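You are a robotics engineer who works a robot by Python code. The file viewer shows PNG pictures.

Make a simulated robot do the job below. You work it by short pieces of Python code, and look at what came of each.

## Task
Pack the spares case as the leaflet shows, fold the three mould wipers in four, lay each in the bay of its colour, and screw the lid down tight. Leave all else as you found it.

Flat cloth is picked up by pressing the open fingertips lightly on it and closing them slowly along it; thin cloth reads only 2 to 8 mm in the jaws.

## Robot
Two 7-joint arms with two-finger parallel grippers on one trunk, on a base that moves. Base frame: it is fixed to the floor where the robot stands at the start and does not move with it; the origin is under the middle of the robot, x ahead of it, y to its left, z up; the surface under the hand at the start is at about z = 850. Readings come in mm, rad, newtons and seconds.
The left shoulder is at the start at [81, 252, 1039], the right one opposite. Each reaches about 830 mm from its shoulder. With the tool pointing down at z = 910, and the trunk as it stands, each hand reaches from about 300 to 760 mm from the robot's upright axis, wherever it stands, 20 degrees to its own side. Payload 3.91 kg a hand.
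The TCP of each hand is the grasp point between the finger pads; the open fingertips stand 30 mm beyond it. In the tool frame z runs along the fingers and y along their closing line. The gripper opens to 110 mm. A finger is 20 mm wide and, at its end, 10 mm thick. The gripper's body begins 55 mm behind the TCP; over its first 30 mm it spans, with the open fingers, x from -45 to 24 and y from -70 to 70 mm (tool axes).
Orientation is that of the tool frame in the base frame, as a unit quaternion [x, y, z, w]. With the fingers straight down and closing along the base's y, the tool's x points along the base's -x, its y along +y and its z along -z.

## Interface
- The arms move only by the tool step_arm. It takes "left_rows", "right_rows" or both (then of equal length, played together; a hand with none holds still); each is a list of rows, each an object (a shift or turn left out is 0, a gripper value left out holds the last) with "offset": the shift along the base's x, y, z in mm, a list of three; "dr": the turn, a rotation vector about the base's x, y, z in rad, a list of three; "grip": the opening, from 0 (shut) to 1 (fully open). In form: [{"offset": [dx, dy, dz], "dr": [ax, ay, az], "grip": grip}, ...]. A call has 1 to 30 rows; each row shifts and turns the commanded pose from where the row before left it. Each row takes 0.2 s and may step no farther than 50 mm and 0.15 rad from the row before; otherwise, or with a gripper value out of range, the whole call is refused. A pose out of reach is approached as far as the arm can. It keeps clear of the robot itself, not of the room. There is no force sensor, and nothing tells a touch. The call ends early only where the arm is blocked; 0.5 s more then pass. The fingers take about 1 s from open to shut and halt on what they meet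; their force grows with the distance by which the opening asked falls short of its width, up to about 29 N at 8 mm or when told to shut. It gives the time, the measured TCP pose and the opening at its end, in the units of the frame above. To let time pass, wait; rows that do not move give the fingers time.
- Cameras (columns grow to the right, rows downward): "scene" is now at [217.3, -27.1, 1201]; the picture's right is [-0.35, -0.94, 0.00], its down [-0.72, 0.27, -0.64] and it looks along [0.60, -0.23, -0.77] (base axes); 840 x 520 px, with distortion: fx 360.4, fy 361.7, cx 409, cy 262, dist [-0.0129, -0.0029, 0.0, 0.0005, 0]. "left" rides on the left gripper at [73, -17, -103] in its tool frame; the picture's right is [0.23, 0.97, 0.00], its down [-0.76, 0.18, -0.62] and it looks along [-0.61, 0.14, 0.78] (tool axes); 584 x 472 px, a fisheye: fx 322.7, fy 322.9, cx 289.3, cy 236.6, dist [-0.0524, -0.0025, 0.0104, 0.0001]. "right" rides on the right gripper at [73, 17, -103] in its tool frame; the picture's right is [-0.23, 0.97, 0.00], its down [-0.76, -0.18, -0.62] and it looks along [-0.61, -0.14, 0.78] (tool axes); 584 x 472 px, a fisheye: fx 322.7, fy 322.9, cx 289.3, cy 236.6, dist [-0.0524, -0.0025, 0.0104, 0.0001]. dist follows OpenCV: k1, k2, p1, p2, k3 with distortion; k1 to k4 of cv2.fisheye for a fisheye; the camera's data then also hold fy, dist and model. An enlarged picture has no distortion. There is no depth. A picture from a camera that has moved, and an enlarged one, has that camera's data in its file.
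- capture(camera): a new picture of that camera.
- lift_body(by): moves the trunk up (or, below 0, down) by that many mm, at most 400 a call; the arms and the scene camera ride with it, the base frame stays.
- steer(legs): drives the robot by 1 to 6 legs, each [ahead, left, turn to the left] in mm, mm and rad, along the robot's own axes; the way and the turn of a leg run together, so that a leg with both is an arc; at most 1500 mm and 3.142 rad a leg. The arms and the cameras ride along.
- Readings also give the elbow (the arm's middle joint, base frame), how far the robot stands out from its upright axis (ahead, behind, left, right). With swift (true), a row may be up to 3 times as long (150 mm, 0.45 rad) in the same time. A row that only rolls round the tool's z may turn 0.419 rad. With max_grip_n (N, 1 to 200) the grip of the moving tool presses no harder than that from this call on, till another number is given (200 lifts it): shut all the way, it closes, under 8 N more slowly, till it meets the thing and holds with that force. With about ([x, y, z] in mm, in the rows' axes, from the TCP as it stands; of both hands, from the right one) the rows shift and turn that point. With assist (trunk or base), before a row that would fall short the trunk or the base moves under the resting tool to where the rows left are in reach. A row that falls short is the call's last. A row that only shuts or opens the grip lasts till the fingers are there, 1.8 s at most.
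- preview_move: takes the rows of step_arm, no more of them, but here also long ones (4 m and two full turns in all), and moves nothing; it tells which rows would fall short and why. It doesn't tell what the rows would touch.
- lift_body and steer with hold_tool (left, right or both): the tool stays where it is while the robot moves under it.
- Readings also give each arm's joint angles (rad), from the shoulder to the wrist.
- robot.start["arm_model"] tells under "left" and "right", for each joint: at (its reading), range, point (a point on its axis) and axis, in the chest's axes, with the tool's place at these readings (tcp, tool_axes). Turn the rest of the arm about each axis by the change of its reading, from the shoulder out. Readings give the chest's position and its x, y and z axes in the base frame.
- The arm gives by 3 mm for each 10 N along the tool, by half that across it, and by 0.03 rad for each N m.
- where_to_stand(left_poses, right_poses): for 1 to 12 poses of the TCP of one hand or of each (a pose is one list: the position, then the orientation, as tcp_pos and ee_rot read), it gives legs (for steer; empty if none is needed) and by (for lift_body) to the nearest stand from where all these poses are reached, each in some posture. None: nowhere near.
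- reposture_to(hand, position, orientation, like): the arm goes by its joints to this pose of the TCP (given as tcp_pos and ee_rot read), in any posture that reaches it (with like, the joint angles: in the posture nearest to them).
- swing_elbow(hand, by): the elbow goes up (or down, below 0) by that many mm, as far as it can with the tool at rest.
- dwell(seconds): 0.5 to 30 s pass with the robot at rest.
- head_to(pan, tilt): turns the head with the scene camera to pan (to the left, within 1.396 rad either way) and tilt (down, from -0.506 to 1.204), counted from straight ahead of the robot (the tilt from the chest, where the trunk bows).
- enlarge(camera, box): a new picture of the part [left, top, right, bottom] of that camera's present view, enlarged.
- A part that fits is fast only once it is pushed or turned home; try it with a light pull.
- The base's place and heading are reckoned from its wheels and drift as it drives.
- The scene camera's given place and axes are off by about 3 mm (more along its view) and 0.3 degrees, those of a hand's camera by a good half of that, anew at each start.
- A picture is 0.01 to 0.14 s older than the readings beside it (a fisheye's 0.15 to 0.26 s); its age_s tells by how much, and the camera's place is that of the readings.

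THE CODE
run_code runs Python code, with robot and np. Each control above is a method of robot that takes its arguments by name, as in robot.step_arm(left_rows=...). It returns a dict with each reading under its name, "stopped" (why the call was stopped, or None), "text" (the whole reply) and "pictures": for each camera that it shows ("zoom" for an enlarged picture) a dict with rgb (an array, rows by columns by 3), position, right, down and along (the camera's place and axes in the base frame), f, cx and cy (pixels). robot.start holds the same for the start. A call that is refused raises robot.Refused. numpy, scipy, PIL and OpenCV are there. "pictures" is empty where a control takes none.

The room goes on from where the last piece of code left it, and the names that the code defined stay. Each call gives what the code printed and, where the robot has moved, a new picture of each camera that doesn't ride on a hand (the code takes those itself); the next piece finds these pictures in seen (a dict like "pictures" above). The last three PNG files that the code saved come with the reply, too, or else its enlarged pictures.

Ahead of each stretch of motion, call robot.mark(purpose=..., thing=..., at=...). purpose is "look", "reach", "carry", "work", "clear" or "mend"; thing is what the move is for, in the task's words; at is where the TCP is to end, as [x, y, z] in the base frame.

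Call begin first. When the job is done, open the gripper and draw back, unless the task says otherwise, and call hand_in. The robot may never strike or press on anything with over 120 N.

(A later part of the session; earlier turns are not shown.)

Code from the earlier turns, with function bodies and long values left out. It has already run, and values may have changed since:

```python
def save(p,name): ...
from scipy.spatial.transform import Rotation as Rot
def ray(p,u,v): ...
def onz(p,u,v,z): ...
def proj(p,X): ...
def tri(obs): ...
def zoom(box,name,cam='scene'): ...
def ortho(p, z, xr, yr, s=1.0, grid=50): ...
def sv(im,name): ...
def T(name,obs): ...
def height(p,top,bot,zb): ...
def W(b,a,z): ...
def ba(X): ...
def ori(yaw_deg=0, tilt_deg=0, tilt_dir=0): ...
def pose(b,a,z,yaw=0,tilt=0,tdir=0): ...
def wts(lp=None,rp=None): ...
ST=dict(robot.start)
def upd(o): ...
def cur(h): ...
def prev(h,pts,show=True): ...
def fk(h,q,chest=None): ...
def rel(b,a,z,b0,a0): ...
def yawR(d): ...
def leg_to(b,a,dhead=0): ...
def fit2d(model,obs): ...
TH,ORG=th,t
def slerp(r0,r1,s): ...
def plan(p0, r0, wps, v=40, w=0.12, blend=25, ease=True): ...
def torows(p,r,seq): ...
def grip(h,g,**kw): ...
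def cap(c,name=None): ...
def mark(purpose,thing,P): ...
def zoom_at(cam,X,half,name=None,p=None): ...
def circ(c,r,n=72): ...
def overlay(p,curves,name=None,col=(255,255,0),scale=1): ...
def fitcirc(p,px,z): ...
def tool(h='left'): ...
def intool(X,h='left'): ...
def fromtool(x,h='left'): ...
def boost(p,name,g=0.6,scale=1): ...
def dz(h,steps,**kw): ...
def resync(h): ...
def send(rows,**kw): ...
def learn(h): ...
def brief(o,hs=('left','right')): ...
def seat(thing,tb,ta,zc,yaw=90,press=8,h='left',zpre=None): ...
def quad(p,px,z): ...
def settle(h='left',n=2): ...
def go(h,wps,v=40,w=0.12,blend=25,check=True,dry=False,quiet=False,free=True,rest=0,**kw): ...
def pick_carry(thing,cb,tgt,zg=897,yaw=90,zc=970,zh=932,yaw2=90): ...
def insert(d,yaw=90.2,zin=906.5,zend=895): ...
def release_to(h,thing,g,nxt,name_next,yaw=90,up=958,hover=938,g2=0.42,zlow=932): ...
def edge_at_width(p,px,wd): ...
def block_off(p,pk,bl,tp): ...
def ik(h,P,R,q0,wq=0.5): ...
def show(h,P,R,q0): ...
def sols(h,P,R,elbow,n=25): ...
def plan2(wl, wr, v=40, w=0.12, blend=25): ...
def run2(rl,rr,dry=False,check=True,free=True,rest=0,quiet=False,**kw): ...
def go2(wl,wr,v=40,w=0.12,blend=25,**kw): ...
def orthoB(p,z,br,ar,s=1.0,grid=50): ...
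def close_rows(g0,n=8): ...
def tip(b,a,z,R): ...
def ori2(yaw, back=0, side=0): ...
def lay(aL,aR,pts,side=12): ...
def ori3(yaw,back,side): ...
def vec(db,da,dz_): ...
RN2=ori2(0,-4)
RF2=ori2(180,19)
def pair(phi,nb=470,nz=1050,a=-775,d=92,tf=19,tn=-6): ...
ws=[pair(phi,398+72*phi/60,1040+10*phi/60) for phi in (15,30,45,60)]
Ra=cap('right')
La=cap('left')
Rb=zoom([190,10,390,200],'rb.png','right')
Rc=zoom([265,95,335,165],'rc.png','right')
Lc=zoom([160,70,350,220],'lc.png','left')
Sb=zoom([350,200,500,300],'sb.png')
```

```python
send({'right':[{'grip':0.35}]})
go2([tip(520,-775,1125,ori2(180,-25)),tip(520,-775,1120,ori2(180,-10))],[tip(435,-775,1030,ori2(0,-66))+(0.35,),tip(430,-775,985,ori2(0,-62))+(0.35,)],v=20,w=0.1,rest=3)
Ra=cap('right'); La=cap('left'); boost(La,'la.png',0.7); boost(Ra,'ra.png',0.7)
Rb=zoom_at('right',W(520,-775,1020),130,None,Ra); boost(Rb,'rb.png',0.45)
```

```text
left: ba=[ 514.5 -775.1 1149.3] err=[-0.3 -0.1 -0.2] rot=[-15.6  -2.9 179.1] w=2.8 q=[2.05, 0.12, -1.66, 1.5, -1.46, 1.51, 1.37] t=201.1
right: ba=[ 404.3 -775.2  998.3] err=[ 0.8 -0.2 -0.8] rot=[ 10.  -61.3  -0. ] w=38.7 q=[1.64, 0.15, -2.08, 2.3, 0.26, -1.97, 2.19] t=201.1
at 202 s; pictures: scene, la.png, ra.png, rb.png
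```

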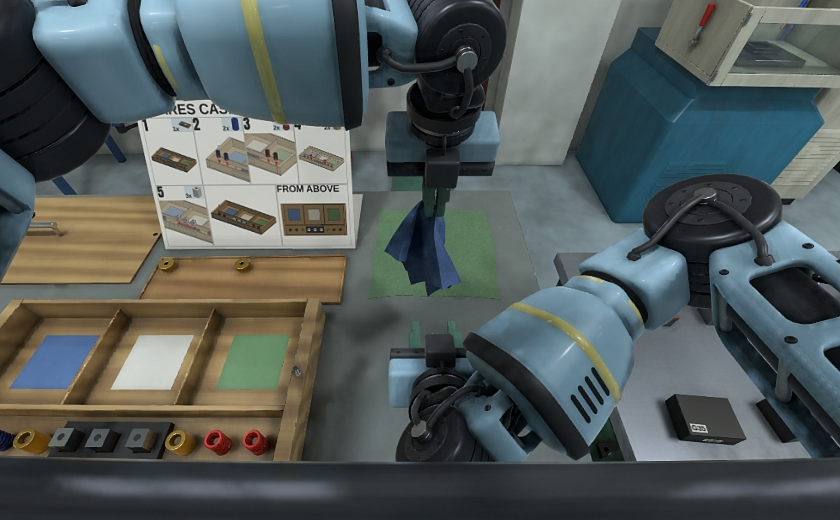

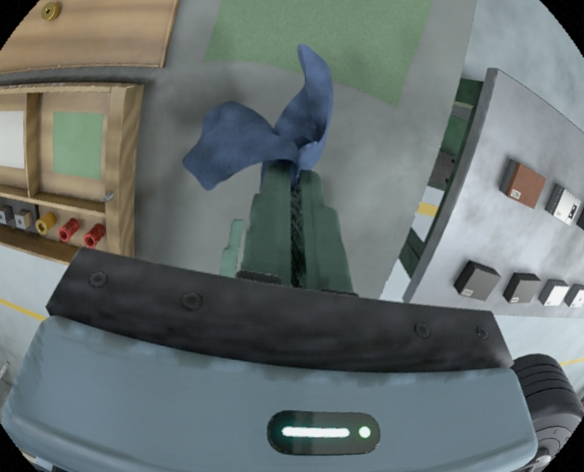

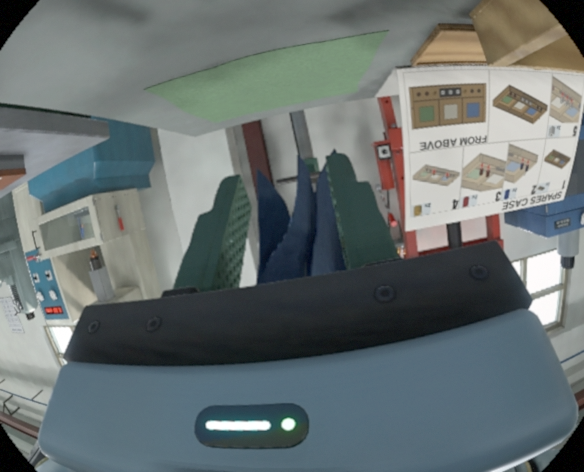

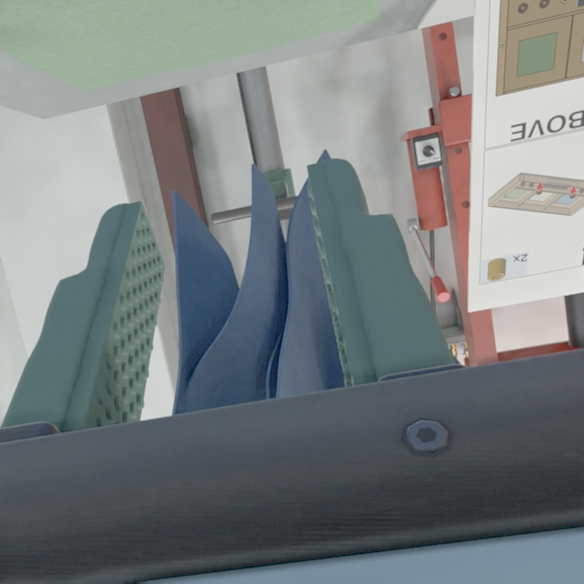

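```python
Sb=zoom([350,195,500,305],'sb.png'); boost(Sb,'sb.png',0.45)
Rc=zoom([240,140,360,290],'rc.png','right'); boost(Rc,'rc.png',0.4)
Lc=zoom([170,30,350,210],'lc.png','left'); boost(Lc,'lc.png',0.5)
```

```text
at 202 s; pictures: sb.png, rc.png, lc.png
```

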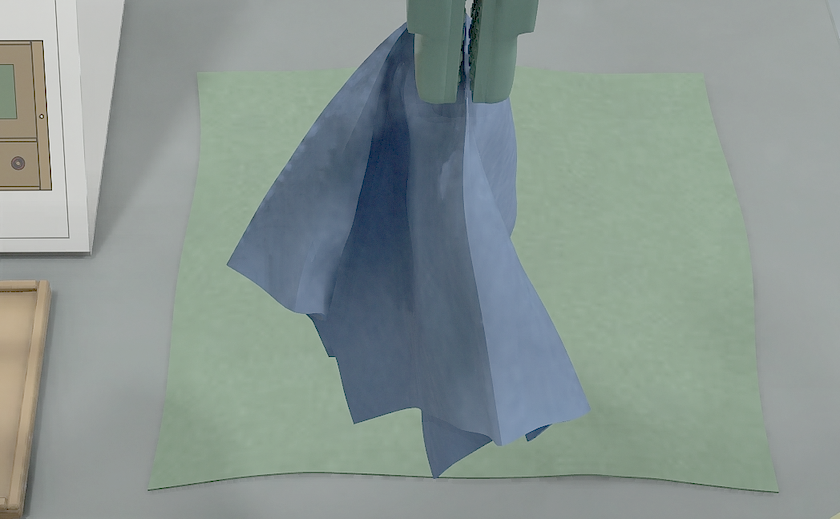

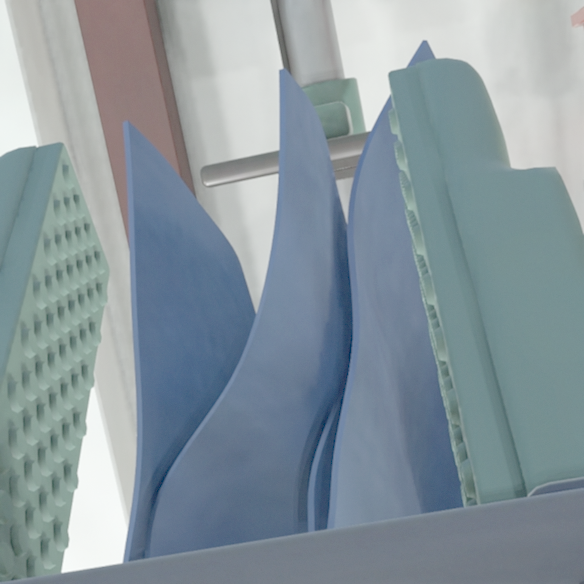

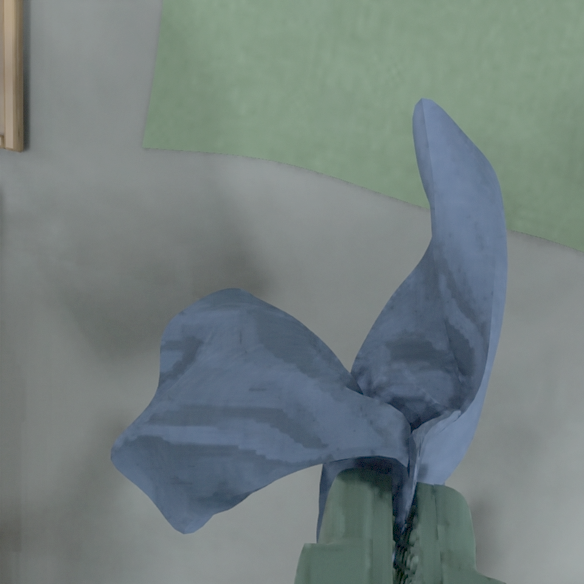

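```python
c_or=T('outer right',[(Sb,527,441),(Rc,127,122)]); c_ir=T('inner right',[(Sb,436,478),(Rc,283,69)]); c_ol=T('outer left',[(Sb,353,423),(Rc,425,40)])
print('tip right',ba(fromtool([0,0,30],'right')),'cam',ba(Rc['position']))
T('left lobe corner',[(Sb,227,264),(Lc,111,455)])
for px in [(133,250),(138,420),(200,200),(240,265)]:
    o,d=ray(Rc,*px); t=(W(0,ba(c_or)[1],0)-o)@np.array([-np.sin(TH),np.cos(TH),0])/(d@np.array([-np.sin(TH),np.cos(TH),0])); print(px,ba(o+d*np.linalg.norm(c_or-o)))
```

```text
outer right [ 633.7 -726.1  970.2] ba [ 505.8 -804.4  970.2] [0.4, 0.4]
inner right [ 615.6 -697.5  967.8] ba [ 492.6 -773.2  967.8] [0.7, 0.7]
outer left [ 635.  -667.6  966.5] ba [ 516.6 -746.8  966.5] [0.1, 0.1]
tip right [ 430.8 -775.2  984.3] cam [ 279.3 -758.1  982.9]
left lobe corner [ 615.1 -631.9 1061.1] ba [ 502.6 -708.4 1061.1] [1.2, 1.2]
(133, 250) [ 505.2 -808.1  993.8]
(138, 420) [ 500.1 -813.2 1025.5]
(200, 200) [ 508.1 -793.8  987.1]
(240, 265) [ 508.1 -788.9 1000.8]
at 202 s; pictures: none, as the robot has not moved
```

```python
Rq=ori2(0,-64)
mark('mend','blue wiper',tip(517,-806,980,Rq)[0])
go('right',[tip(470,-806,998,Rq)+(0.25,),tip(517,-806,980,Rq)+(0.25,)],v=[22,14],rest=2)
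Ra=cap('right'); Rc=zoom([220,110,360,250],'rc.png','right'); boost(Rc,'rc.png',0.4)
Sb=zoom([370,215,520,325],'sb.png'); boost(Sb,'sb.png',0.45)
```

```text
right: ba=[ 491.5 -805.6  992.7] err=[ 1.4  0.4 -0.5] rot=[ 10.3 -63.1  -0.1] w=27.8 q=[1.72, 0.31, -2.12, 2.15, 0.2, -1.67, 2.12] t=203.9
at 204 s; pictures: scene, rc.png, sb.png
```

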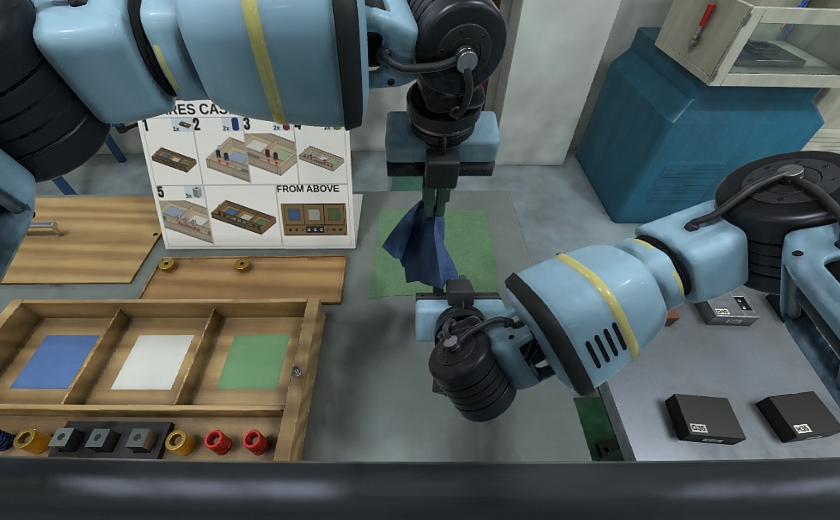

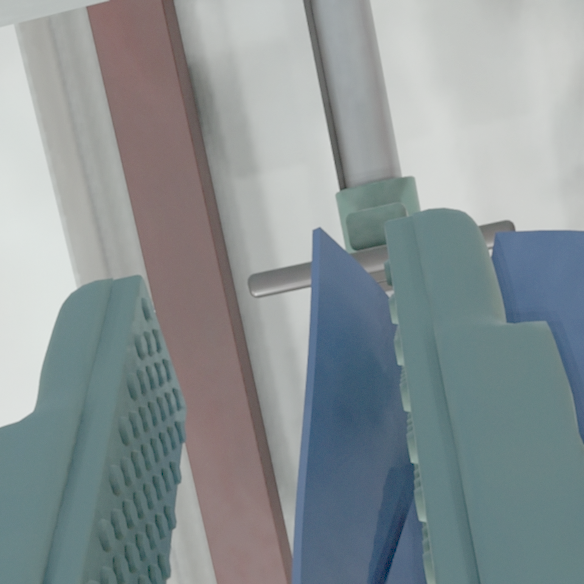

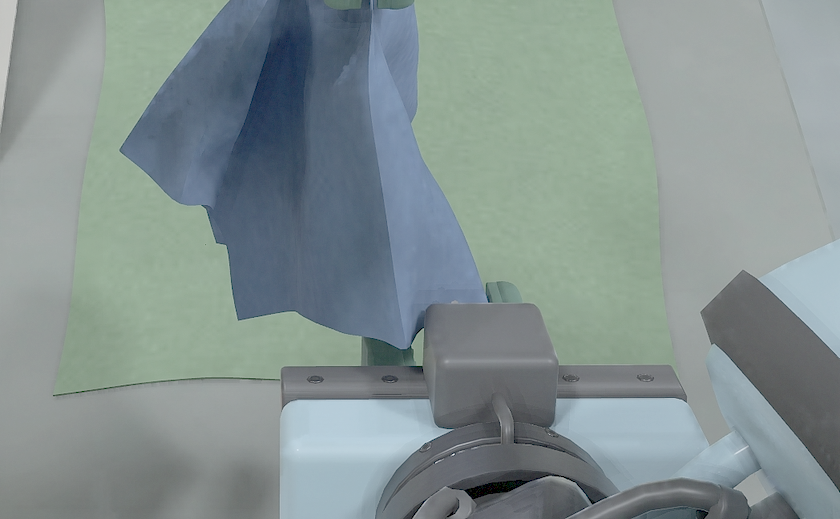

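```python
go('right',[tip(525,-804,980,Rq)],v=10,quiet=True)
grip('right',0.0)
Rc=zoom([220,110,360,250],'rc.png','right'); boost(Rc,'rc.png',0.4)
Ra=cap('right'); boost(Ra,'ra.png',0.6)
```

```text
right: ba=[ 497.8 -803.1  992.2] err=[-0.3  0.8 -0.8] rot=[ 10.3 -63.1  -0.1] w=2.0 q=[1.74, 0.3, -2.12, 2.13, 0.21, -1.64, 2.13] t=205.6
at 206 s; pictures: scene, rc.png, ra.png
```

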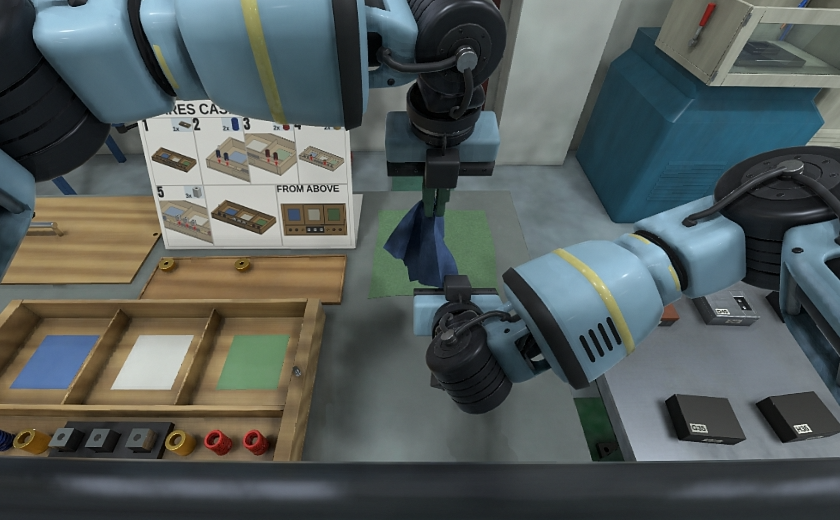

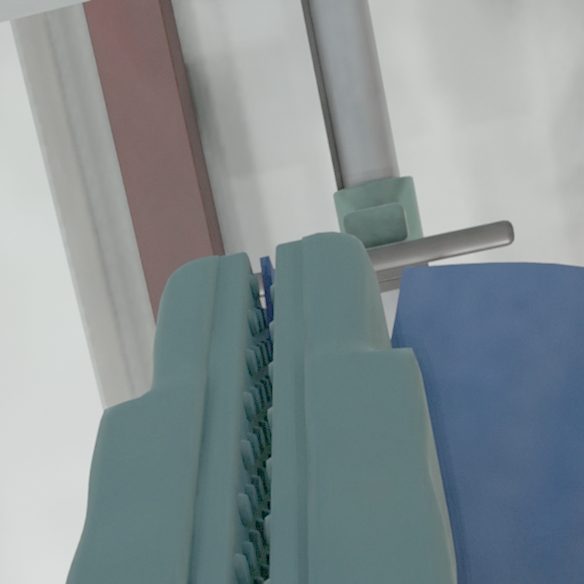

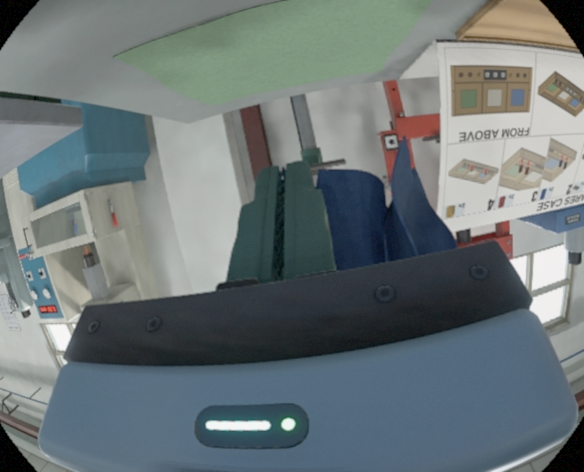

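```python
R1=ori3(25,-35,25); R2=ori3(70,-5,45)
wl=[tip(490,-745,1085,ori3(180,-5,-12))]; wr=[tip(485,-860,1045,R1)]
go2(wl,wr,v=25,w=0.12,free=False)
send({'left':[{'grip':0.3}]})
wl=[tip(470,-690,1110,ori3(165,0,-25))+(0.45,),tip(450,-620,1080,ori3(140,0,-40))+(0.45,)]
wr=[tip(465,-865,1130,ori3(50,-20,38)),tip(450,-850,1225,R2)]
go2(wl,wr,v=30,w=0.12,rest=3)
upd(robot.dwell(seconds=0.6))
Sb=zoom([330,60,640,400],'sb.png'); boost(Sb,'sb.png',0.55)
La=cap('left'); boost(La,'la.png',0.6); Ra=cap('right'); boost(Ra,'ra.png',0.6)
```

```text
left: ba=[ 488.6 -737.9 1115.2] err=[1.2 0.9 1. ] rot=[  10.7  -16.9 -178.2] w=2.8 q=[1.94, 0.36, -1.62, 1.75, -1.46, 1.33, 1.41] t=207.7
right: ba=[ 469.  -871.8 1066.3] err=[ 1.2 -1.4 -1. ] rot=[ 22.1 -35.7  16.3] w=2.0 q=[2.15, 0.8, -2.15, 2.35, 0.77, -0.86, 1.61] t=207.7
left: ba=[ 449.  -600.9 1104. ] err=[-1.  -0.2  1. ] rot=[-25.2  44.6 133. ] w=50.1 q=[1.64, 1.01, -1.41, 2.07, -1.24, 1.05, 0.29] t=211.6
right: ba=[ 448.4 -872.6 1246.2] err=[ 1.  -1.5  0.1] rot=[ 40.8 -24.8  64.2] w=2.0 q=[2.31, 0.97, -1.81, 2.03, 2.32, -0.93, -0.28] t=211.6
at 215 s; pictures: scene, sb.png, la.png, ra.png
```

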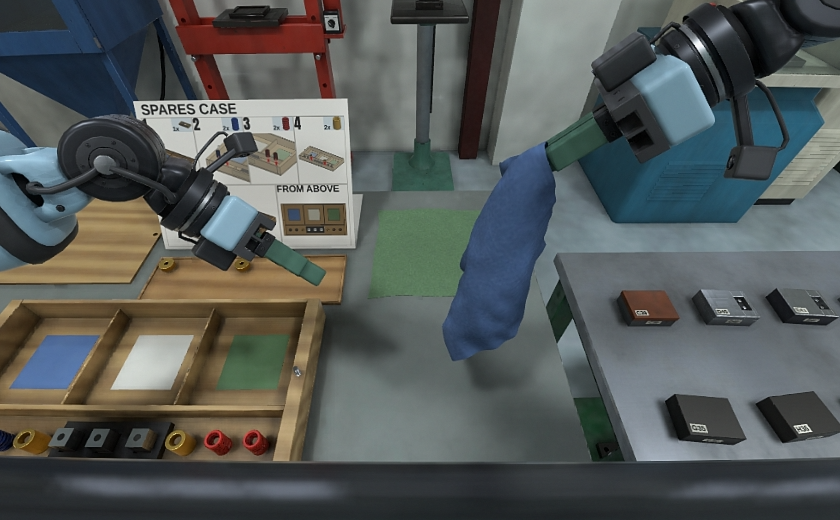

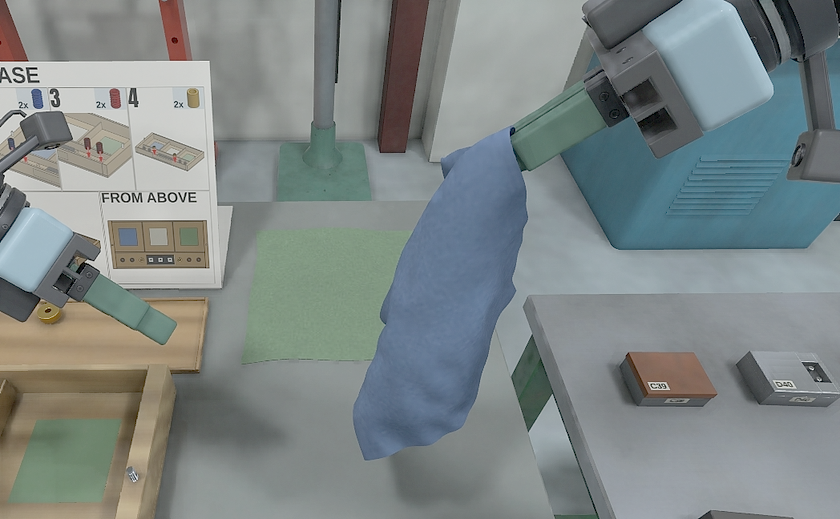

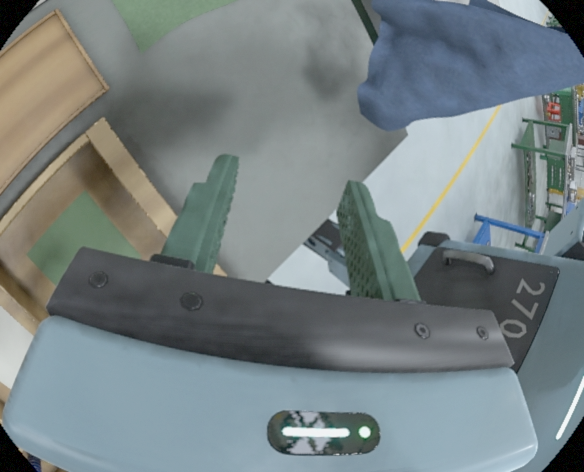

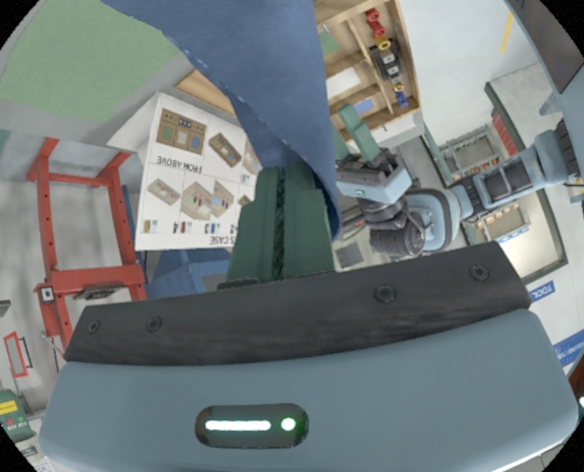

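```python
T('bottom',[(Sb,364,460),(La,385,128)]);T('bottom2',[(Sb,462,428),(La,378,40)])
Sc=zoom([410,130,620,375],'sc.png'); boost(Sc,'sc.png',0.5)
Lc=zoom([340,0,584,150],'lc.png','left'); boost(Lc,'lc.png',0.55)
Rc=zoom([90,0,350,200],'rc.png','right'); boost(Rc,'rc.png',0.55)
```

```text
bottom [ 502.7 -738.4  986.2] ba [ 374.6 -795.4  986.2] [0.4, 0.4]
bottom2 [ 590.2 -840.7  927. ] ba [ 444.5 -910.4  927. ] [7.9, 7.9]
at 216 s; pictures: sc.png, lc.png, rc.png
```

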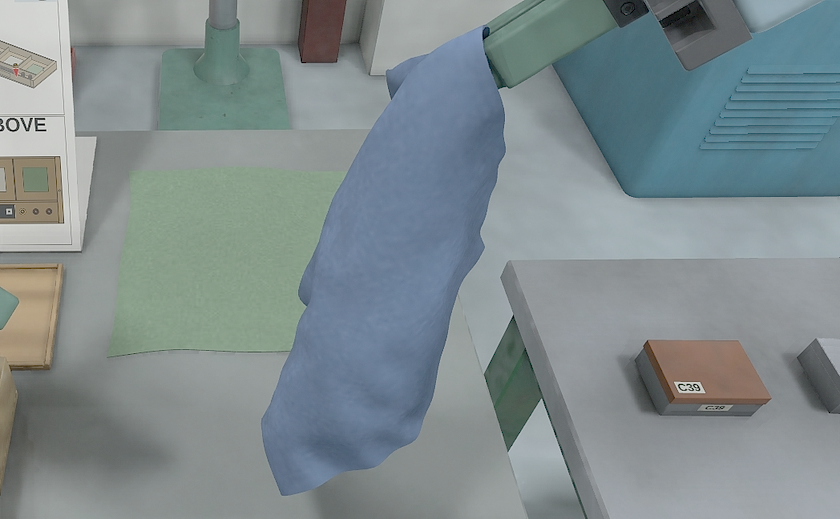

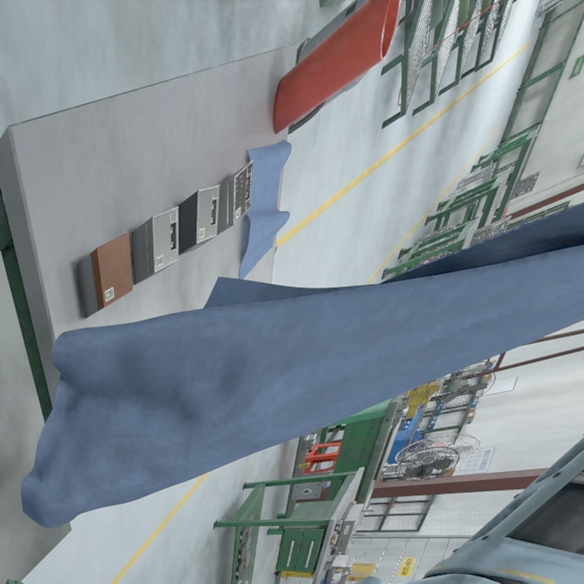

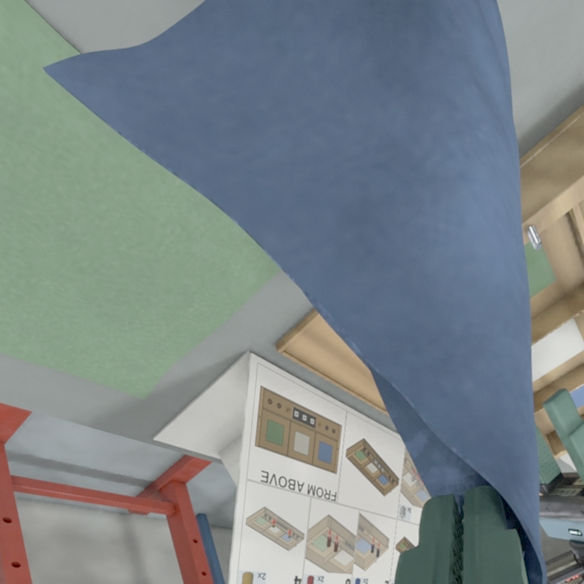

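```python
c1=T('side corner',[(Rc,45,68),(Lc,218,277)])
print(proj(Sc,c1))
T('bottom a',[(Sc,283,495),(Lc,62,526)]);T('bottom b',[(Sc,415,440),(Lc,58,337)]);T('bottom c',[(Sc,262,425),(Lc,22,490)])
print(ba(Lc['position']),ba(Rc['position']),ba(fromtool([0,0,30],'right')))
```

```text
side corner [ 637.1 -846.4 1083.1] ba [ 489.8 -923.7 1083.1] [0.7, 0.7]
[[483.8 245.1]]
bottom a [ 496.  -742.   999.6] ba [ 367.4 -797.9  999.6] [3.3, 3.3]
bottom b [ 630.5 -851.3  921.5] ba [ 482.5 -927.4  921.5] [36.0, 36.0]
bottom c [ 547.4 -721.8  980.8] ba [ 421.3 -786.2  980.8] [2.5, 2.5]
[ 515.  -558.9 1203.9] [ 398.7 -986.3 1273.1] [ 450.8 -851.5 1224.9]
at 216 s; pictures: none, as the robot has not moved
```

```python
def spin(R,deg): return Rot.from_euler('z',np.radians(deg))*R
Ra_=ori3(70,-5,35); Rb_=ori3(70,-5,25)
go('right',[tip(455,-850,1225,spin(Ra_,45)),tip(460,-850,1225,spin(Rb_,90)),tip(465,-850,1225,spin(Rb_,135))],w=0.14,rest=3)
upd(robot.dwell(seconds=0.6))
S8=cap('scene'); Sc=zoom([400,110,640,390],'sc.png'); boost(Sc,'sc.png',0.45)
La=cap('left'); Lc=zoom([320,0,584,180],'lc.png','left'); boost(Lc,'lc.png',0.5)
Ra=cap('right'); boost(Ra,'ra.png',0.6)
```

```text
right: ba=[ 476.3 -842.8 1251.3] err=[ 0.5  0.1 -0.8] rot=[ -30.2  -17.9 -152.9] w=2.0 q=[2.3, 0.23, -1.84, 1.3, 2.29, -1.99, -2.52] t=220.1
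at 221 s; pictures: scene, sc.png, lc.png, ra.png
```

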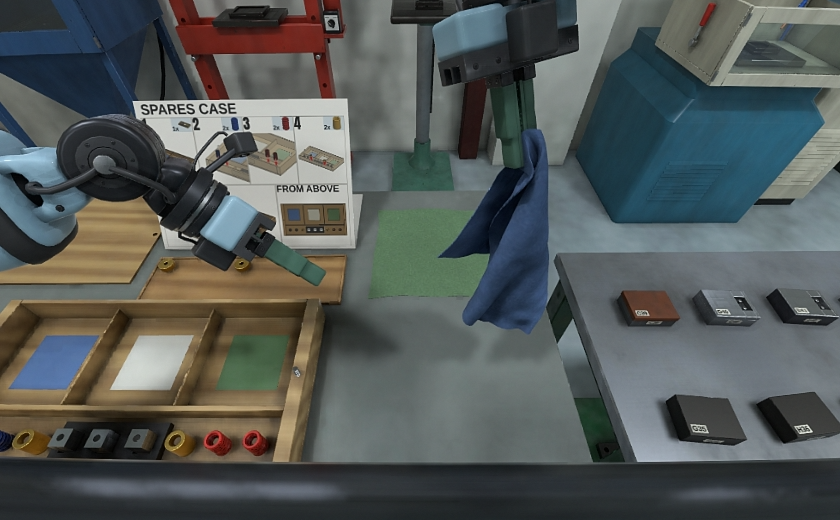

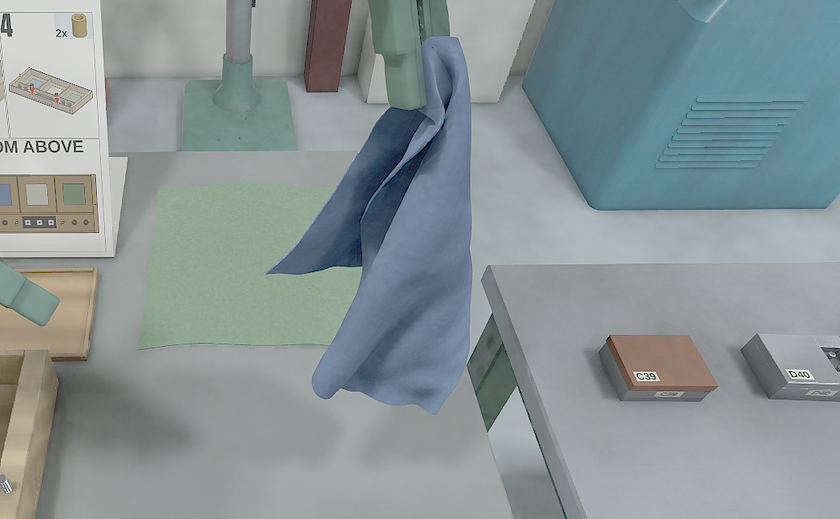

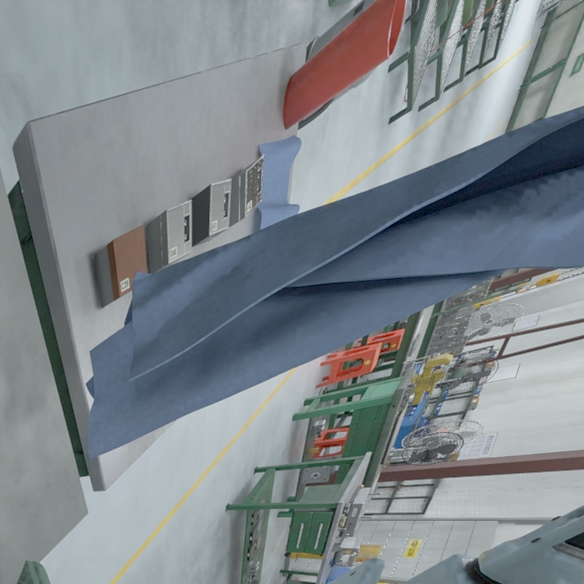

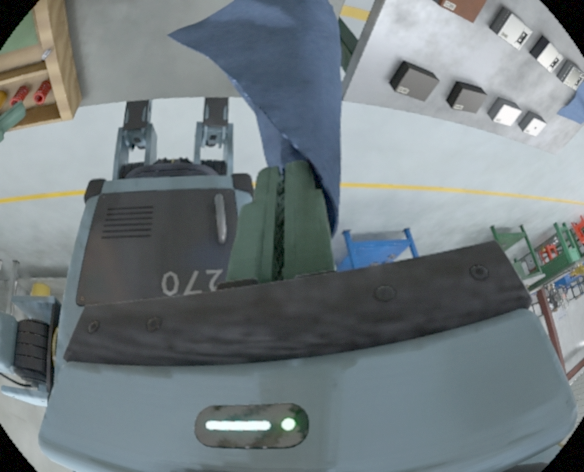

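```python
Rc=zoom([140,0,290,120],'rc.png','right'); boost(Rc,'rc.png',0.5)
Sd=zoom([430,180,540,290],'sd.png'); boost(Sd,'sd.png',0.4)
c1=T('side corner',[(Sc,267,273),(Ra,168,35)]); print(proj(Lc,c1))
T('hem near top',[(Sc,390,108),(Ra,236,85)])
T('bottom',[(Sc,436,414),(Lc,86,386)]);T('other',[(Sc,322,398),(Lc,90,450)]); T('other2',[(Sc,322,398),(Lc,130,380)])
print(ST['right_joint angles'],ST['left_joint angles'])
```

```text
side corner [ 598.  -706.7 1080.1] ba [ 473.8 -779.5 1080.1] [1.6, 1.6]
[[127.4 377.5]]
hem near top [ 630.3 -758.1 1196.5] ba [ 497.4 -835.4 1196.5] [12.1, 12.1]
bottom [ 597.2 -860.9  940.2] ba [ 448.1 -931.5  940.2] [6.3, 6.3]
other [ 549.2 -758.5 1010.1] ba [ 417.3 -822.7 1010.1] [2.1, 2.1]
other2 [ 570.  -766.7 1027.8] ba [ 436.4 -834.2 1027.8] [30.3, 30.3]
[2.295, 0.23, -1.838, 1.302, 2.292, -1.988, -2.515] [1.646, 1.005, -1.41, 2.073, -1.241, 1.049, 0.288]
at 221 s; pictures: rc.png, sd.png
```

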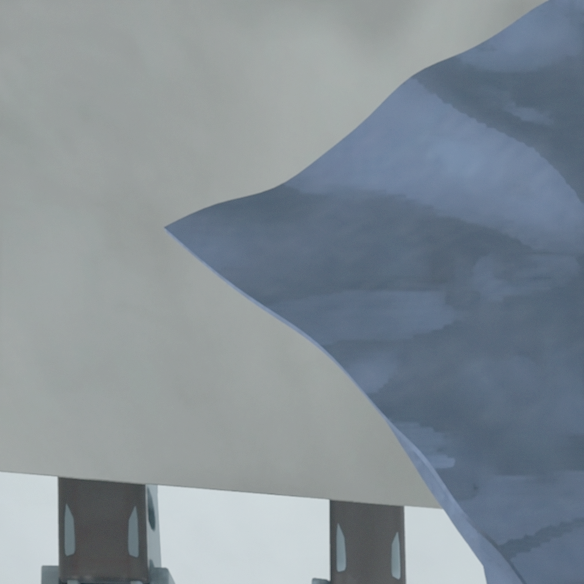

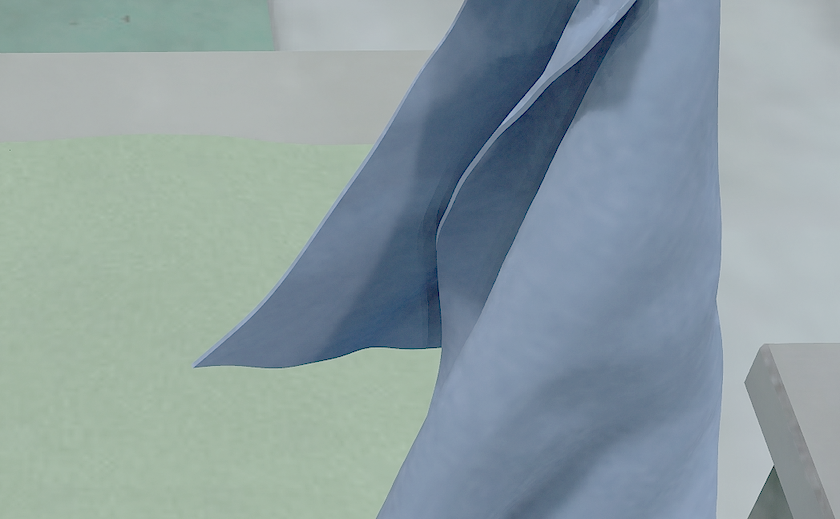

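```python
e2=T('edge2',[(Sd,372,348),(Lc,133,310)]); e2b=T('edge2b',[(Sd,372,348),(Rc,285,182)]); e1=T('edge1',[(Sd,330,225),(Rc,320,345)])
u1=(e1-c1)/np.linalg.norm(e1-c1); u2=(e2b-c1)/np.linalg.norm(e2b-c1); nrm=np.cross(u1,u2); nrm/=np.linalg.norm(nrm); bis=(u1+u2)/np.linalg.norm(u1+u2)
def dirba(v): return (ba(np.r_[ORG,0]+v*100))
print(dirba(u1),dirba(u2),'normal',dirba(nrm),'bis',dirba(bis))
```

```text
edge2 [ 633.5 -757.6 1057.6] ba [ 500.5 -835.5 1057.6] [0.8, 0.8]
edge2b [ 613.  -741.8 1078. ] ba [ 482.9 -816.6 1078. ] [13.4, 13.4]
edge1 [ 607.7 -736.9 1127. ] ba [ 478.4 -810.8 1127. ] [1.3, 1.3]
[  8.2 -55.4  82.9] [ 23.7 -97.   -5.3] normal [97.  23.4  6.1] bis [ 18.3 -87.6  44.6]
at 221 s; pictures: none, as the robot has not moved
```

```python
RL=spin(ori3(90,0,-82),22); cb=ba(c1); dv=np.array([0.37,-0.92,0])
pre=cb-35*dv+[0,0,8]; end=cb+22*dv+[0,0,3]
mark('mend','blue wiper',tip(*end,RL)[0])
go('left',[tip(*pre,RL)+(0.4,),tip(*end,RL)+(0.4,)],v=[32,16],w=0.13,blend=10,rest=2)
Lc=zoom([210,90,380,260],'lc.png','left'); boost(Lc,'lc.png',0.5)
Sd=zoom([380,180,560,300],'sd.png'); boost(Sd,'sd.png',0.5)
```

```text
left: ba=[ 471.9 -771.1 1087.1] err=[ 1.1  1.1 -0.1] rot=[-85.3  39.4  89.9] w=44.1 q=[1.1, 0.66, -1.24, 2.1, -2.47, 0.33, 0.41] t=224.5
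at 225 s; pictures: scene, lc.png, sd.png
```

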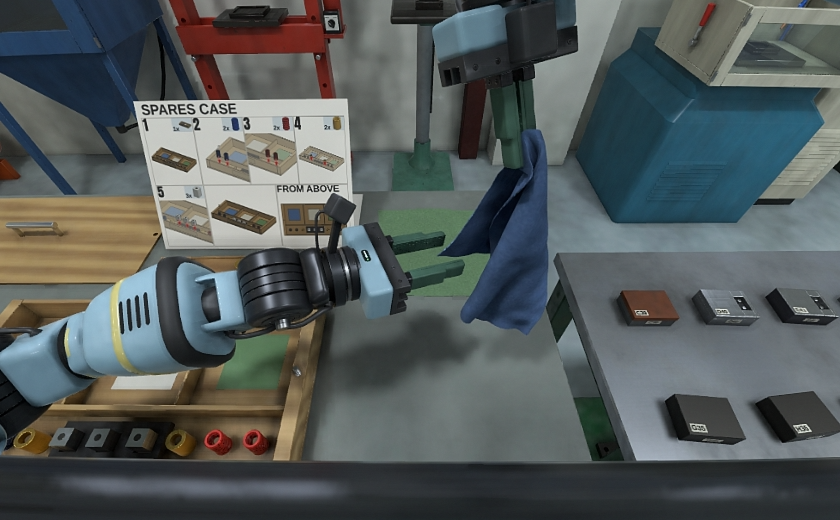

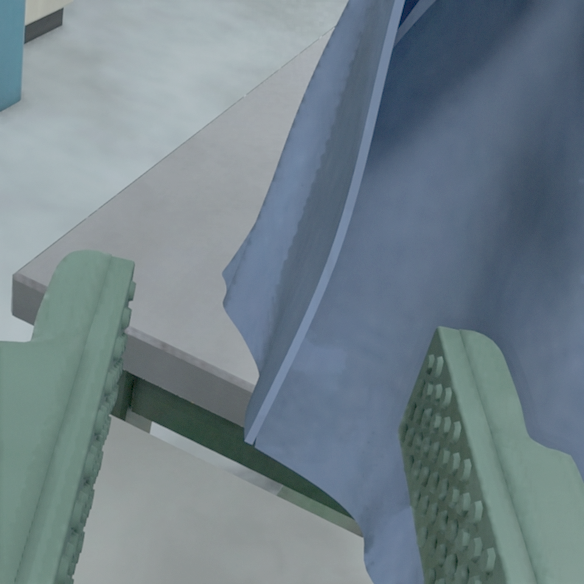

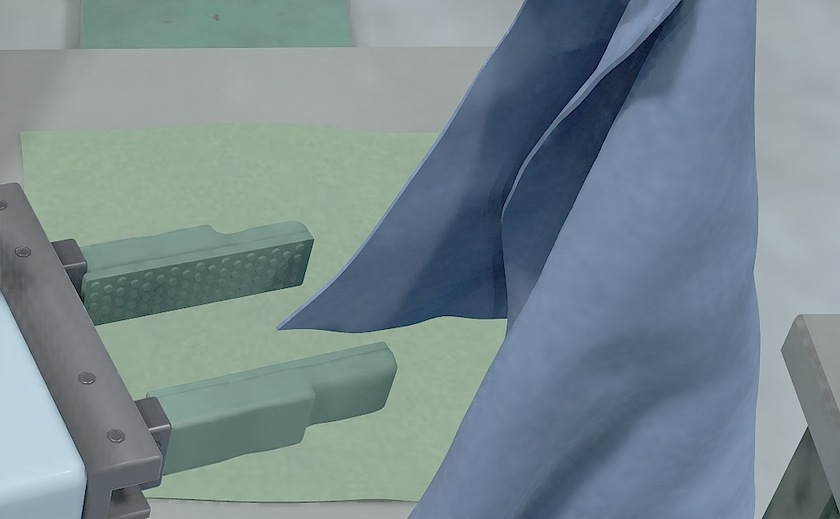

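```python
grip('left',0.0)
assert ST['left_width']>1.2
wl=[tip(470,-745,1130,spin(ori3(90,0,-65),12)),tip(465,-690,1170,ori3(90,0,-50))]
wr=[tip(465,-865,1200,spin(ori3(70,-5,14),130)),tip(465,-880,1170,ori3(195,0,5))]
go2(wl,wr,v=22,w=0.1,rest=3,free=False)
Sd=zoom([290,110,630,400],'sd.png'); boost(Sd,'sd.png',0.5)
Ra=cap('right'); boost(Ra,'ra.png',0.6); La=cap('left'); boost(La,'la.png',0.6)
```

```text
left: ba=[ 471.9 -771.  1086.7] err=[ 1.   1.1 -0.5] rot=[-85.3  39.2  89.7] w=2.2 q=[1.09, 0.66, -1.24, 2.1, -2.48, 0.33, 0.4] t=225.5
left: ba=[ 464.2 -676.6 1190.7] err=[-0.8 -9.6  1.4] rot=[-45.9  33.1  82.7] w=2.2 q=[1.85, 0.84, -1.49, 1.98, -1.02, 0.88, -0.56] t=227.8
right: ba=[ 462.3 -871.6 1200.8] err=[-2.7 11.   0.9] rot=[  -0.4    9.6 -163.3] w=1.9 q=[2.3, 0.62, -1.81, 1.85, 2.06, -1.43, -2.27] t=227.8
at 230 s; pictures: scene, sd.png, ra.png, la.png
```

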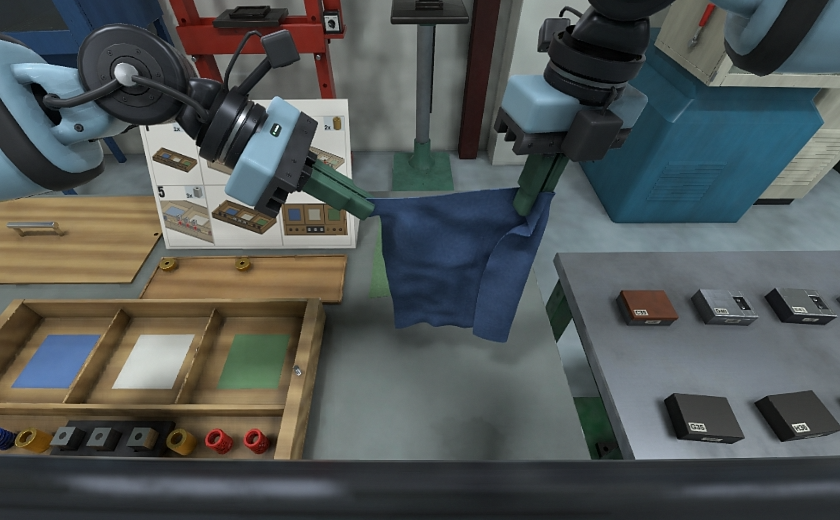

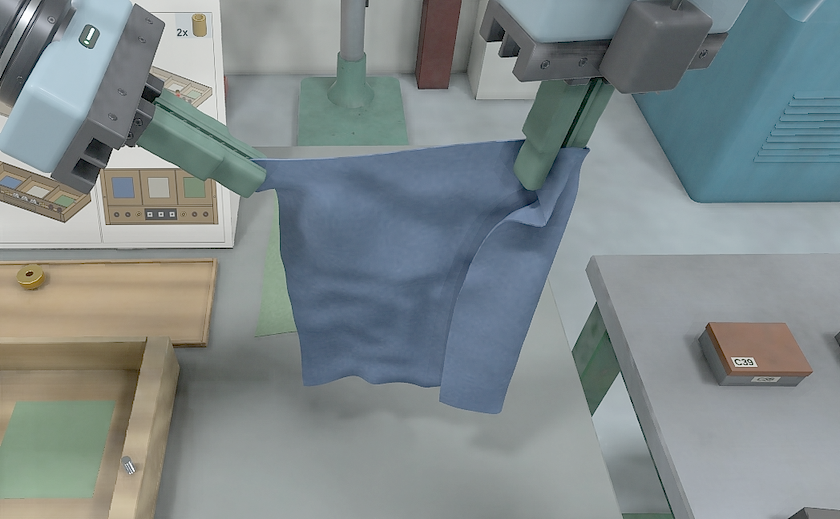

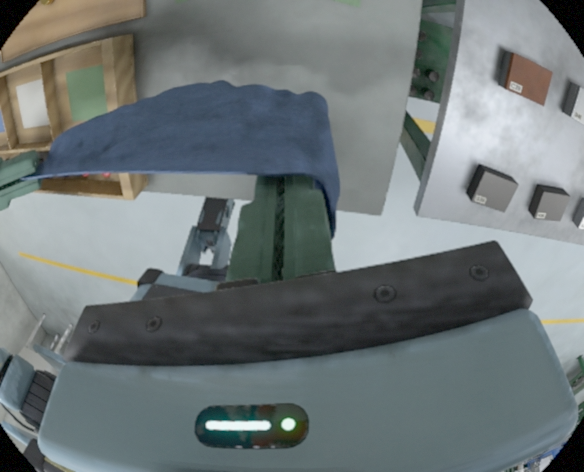

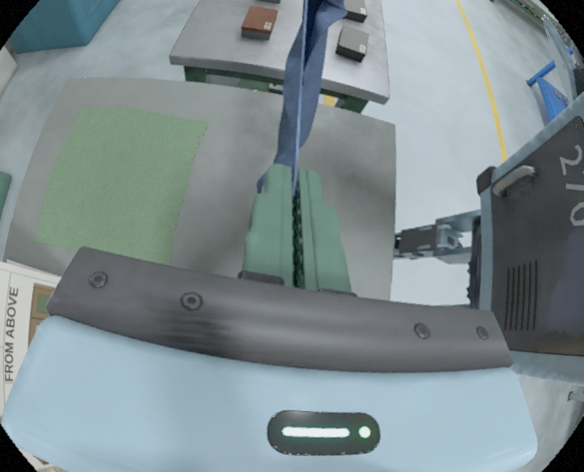

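```python
go2([tip(465,-703,1168,ori3(90,0,-46))],[tip(465,-868,1168,ori3(195,0,5))],v=14,free=False)
pts=[(380,1150,0),(285,1135,0)]
wl=[tip(b,-668,z,ori3(90,t,-35)) for b,z,t in pts]; wr=[tip(b,-830,z,ori3(185,t,5)) for b,z,t in pts]
pts2=[(312,1108,3),(362,1068,8),(450,975,14),(520,900,20),(548,868,22)]
wl2=[tip(b,-668,z,ori3(90,t,-35+15*i/4)) for i,(b,z,t) in enumerate(pts2)]; wr2=[tip(b,-828,z,Rot.from_rotvec(np.array([-np.sin(TH),np.cos(TH),0])*np.radians(t))*ori3(185-15*i/4,0,5)) for i,(b,z,t) in enumerate(pts2)]
go2(wl+wl2,wr+wr2,v=30,dry=True)
```

```text
left: ba=[ 464.9 -682.4 1189.2] err=[-0.1 -1.   0.4] rot=[-41.5  30.1  84.5] w=2.2 q=[1.9, 0.8, -1.52, 1.96, -1.07, 0.94, -0.49] t=230.3
right: ba=[ 464.8 -868.9 1198.7] err=[-0.2  1.7  0.8] rot=[  -0.3    8.  -164.5] w=2.0 q=[2.29, 0.6, -1.81, 1.84, 2.05, -1.44, -2.25] t=230.3
20 rows; PREVIEW: left hand would fall short: row 7 (row 7: joint 4 at its end (1 is at the shoulder); short by 18.0 mm and 0.017 rad; another posture of the arm reaches the last pose; with assist the robot looks for a place from which the rows are in reach)
at 231 s; pictures: scene
```

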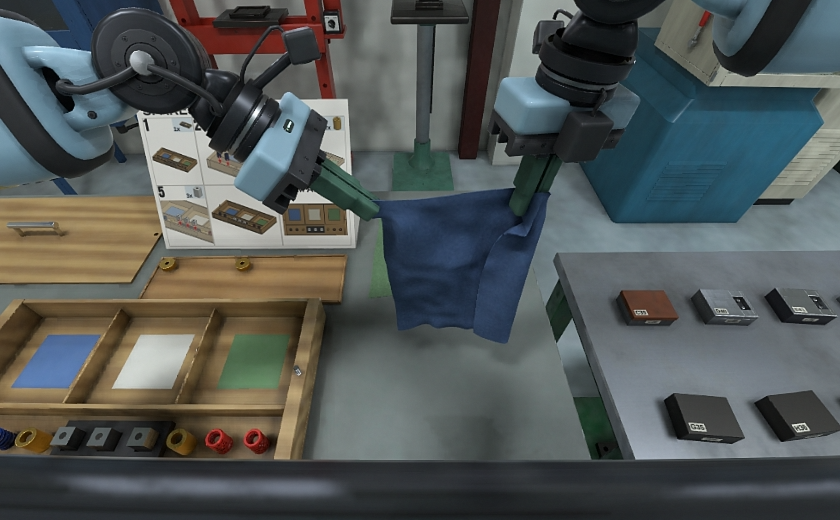

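```python
EA=np.array([-np.sin(TH),np.cos(TH),0])
def backt(R,t): return Rot.from_rotvec(EA*np.radians(t))*R
pts=[(380,1150,6,-38,190),(285,1135,12,-30,185),(312,1108,12,-30,183),(362,1068,13,-28,180),(450,975,16,-25,176),(520,900,20,-21,172),(548,868,22,-20,170)]
wl=[tip(b,-668,z,backt(ori3(90,0,s),t)) for b,z,t,s,y in pts]; wr=[tip(b,-830+(190-y)*0.2,z,backt(ori3(y,0,5),t)) for b,z,t,s,y in pts]
go2(wl,wr,v=30,dry=True)
go2(wl[:2],wr[:2],v=30,rest=3,free=False)
Sd=zoom([290,200,630,470],'sd.png'); boost(Sd,'sd.png',0.5)
La=cap('left'); boost(La,'la.png',0.6)
```

```text
20 rows; PREVIEW: every row is in reach
left: ba=[ 289.3 -651.7 1162.6] err=[-1.2  1.3  2.2] rot=[-19.8  30.3  90.3] w=2.2 q=[2.07, 0.9, -1.59, 2.45, -1.06, 1.04, -0.02] t=233.5
right: ba=[ 289.1 -828.8 1166.3] err=[-2.1  2.8  2.1] rot=[ -19.     6.2 -174.3] w=2.0 q=[2.35, 0.58, -1.79, 2.3, 2.24, -1.25, -1.68] t=233.5
at 235 s; pictures: scene, sd.png, la.png
```

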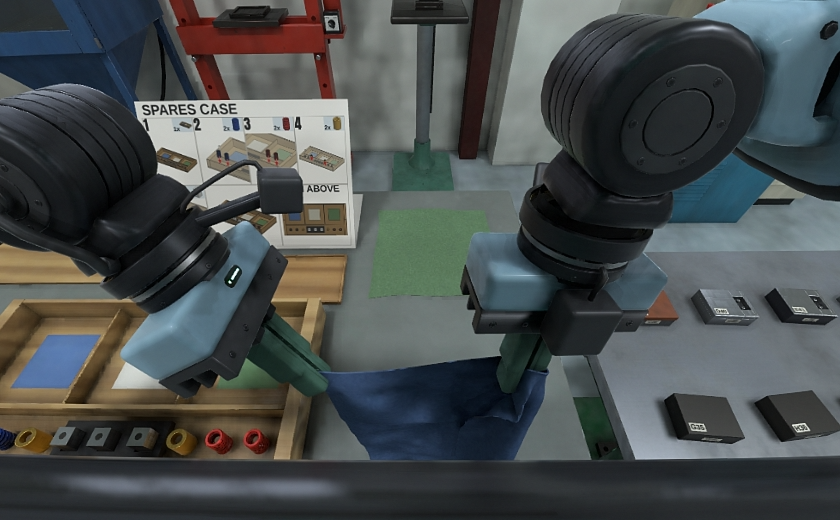

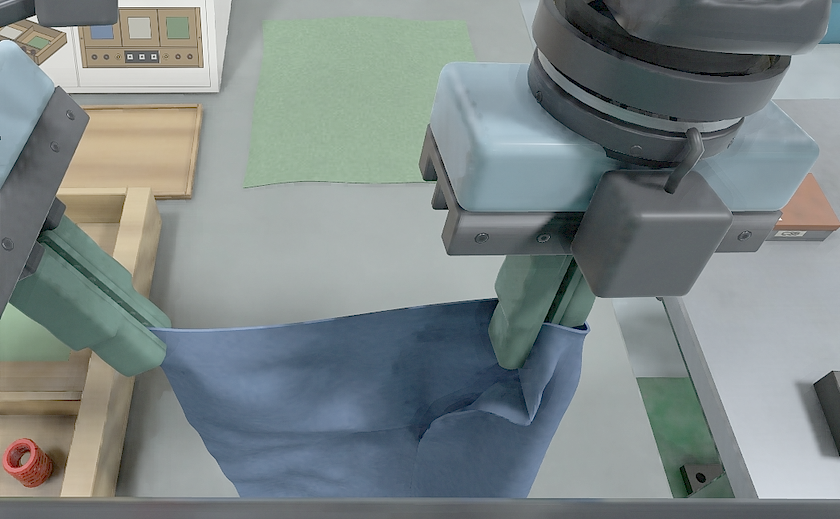

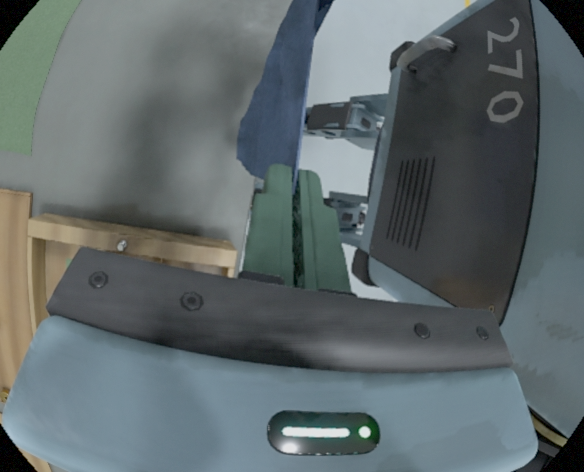

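```python
go2(wl[2:],wr[2:],v=26,rest=1,free=False)
Sd=zoom([300,270,560,470],'sd.png'); boost(Sd,'sd.png',0.55)
La=cap('left'); boost(La,'la.png',0.6); Ra=cap('right'); boost(Ra,'ra.png',0.6)
```

```text
left: ba=[ 557.5 -656.7  894.7] err=[-1.1  1.1  0.6] rot=[-3.9 33.1 91.7] w=2.2 q=[1.53, 0.3, -1.76, 0.98, -1.08, 1.31, -0.94] t=239.4
right: ba=[ 557.6 -827.   895.2] err=[-1.6  1.6 -0.5] rot=[ 33.1   0.3 166.1] w=2.0 q=[1.64, 0.12, -2.02, 0.86, 2.12, -1.38, -2.34] t=239.4
at 239 s; pictures: scene, sd.png, la.png, ra.png
```

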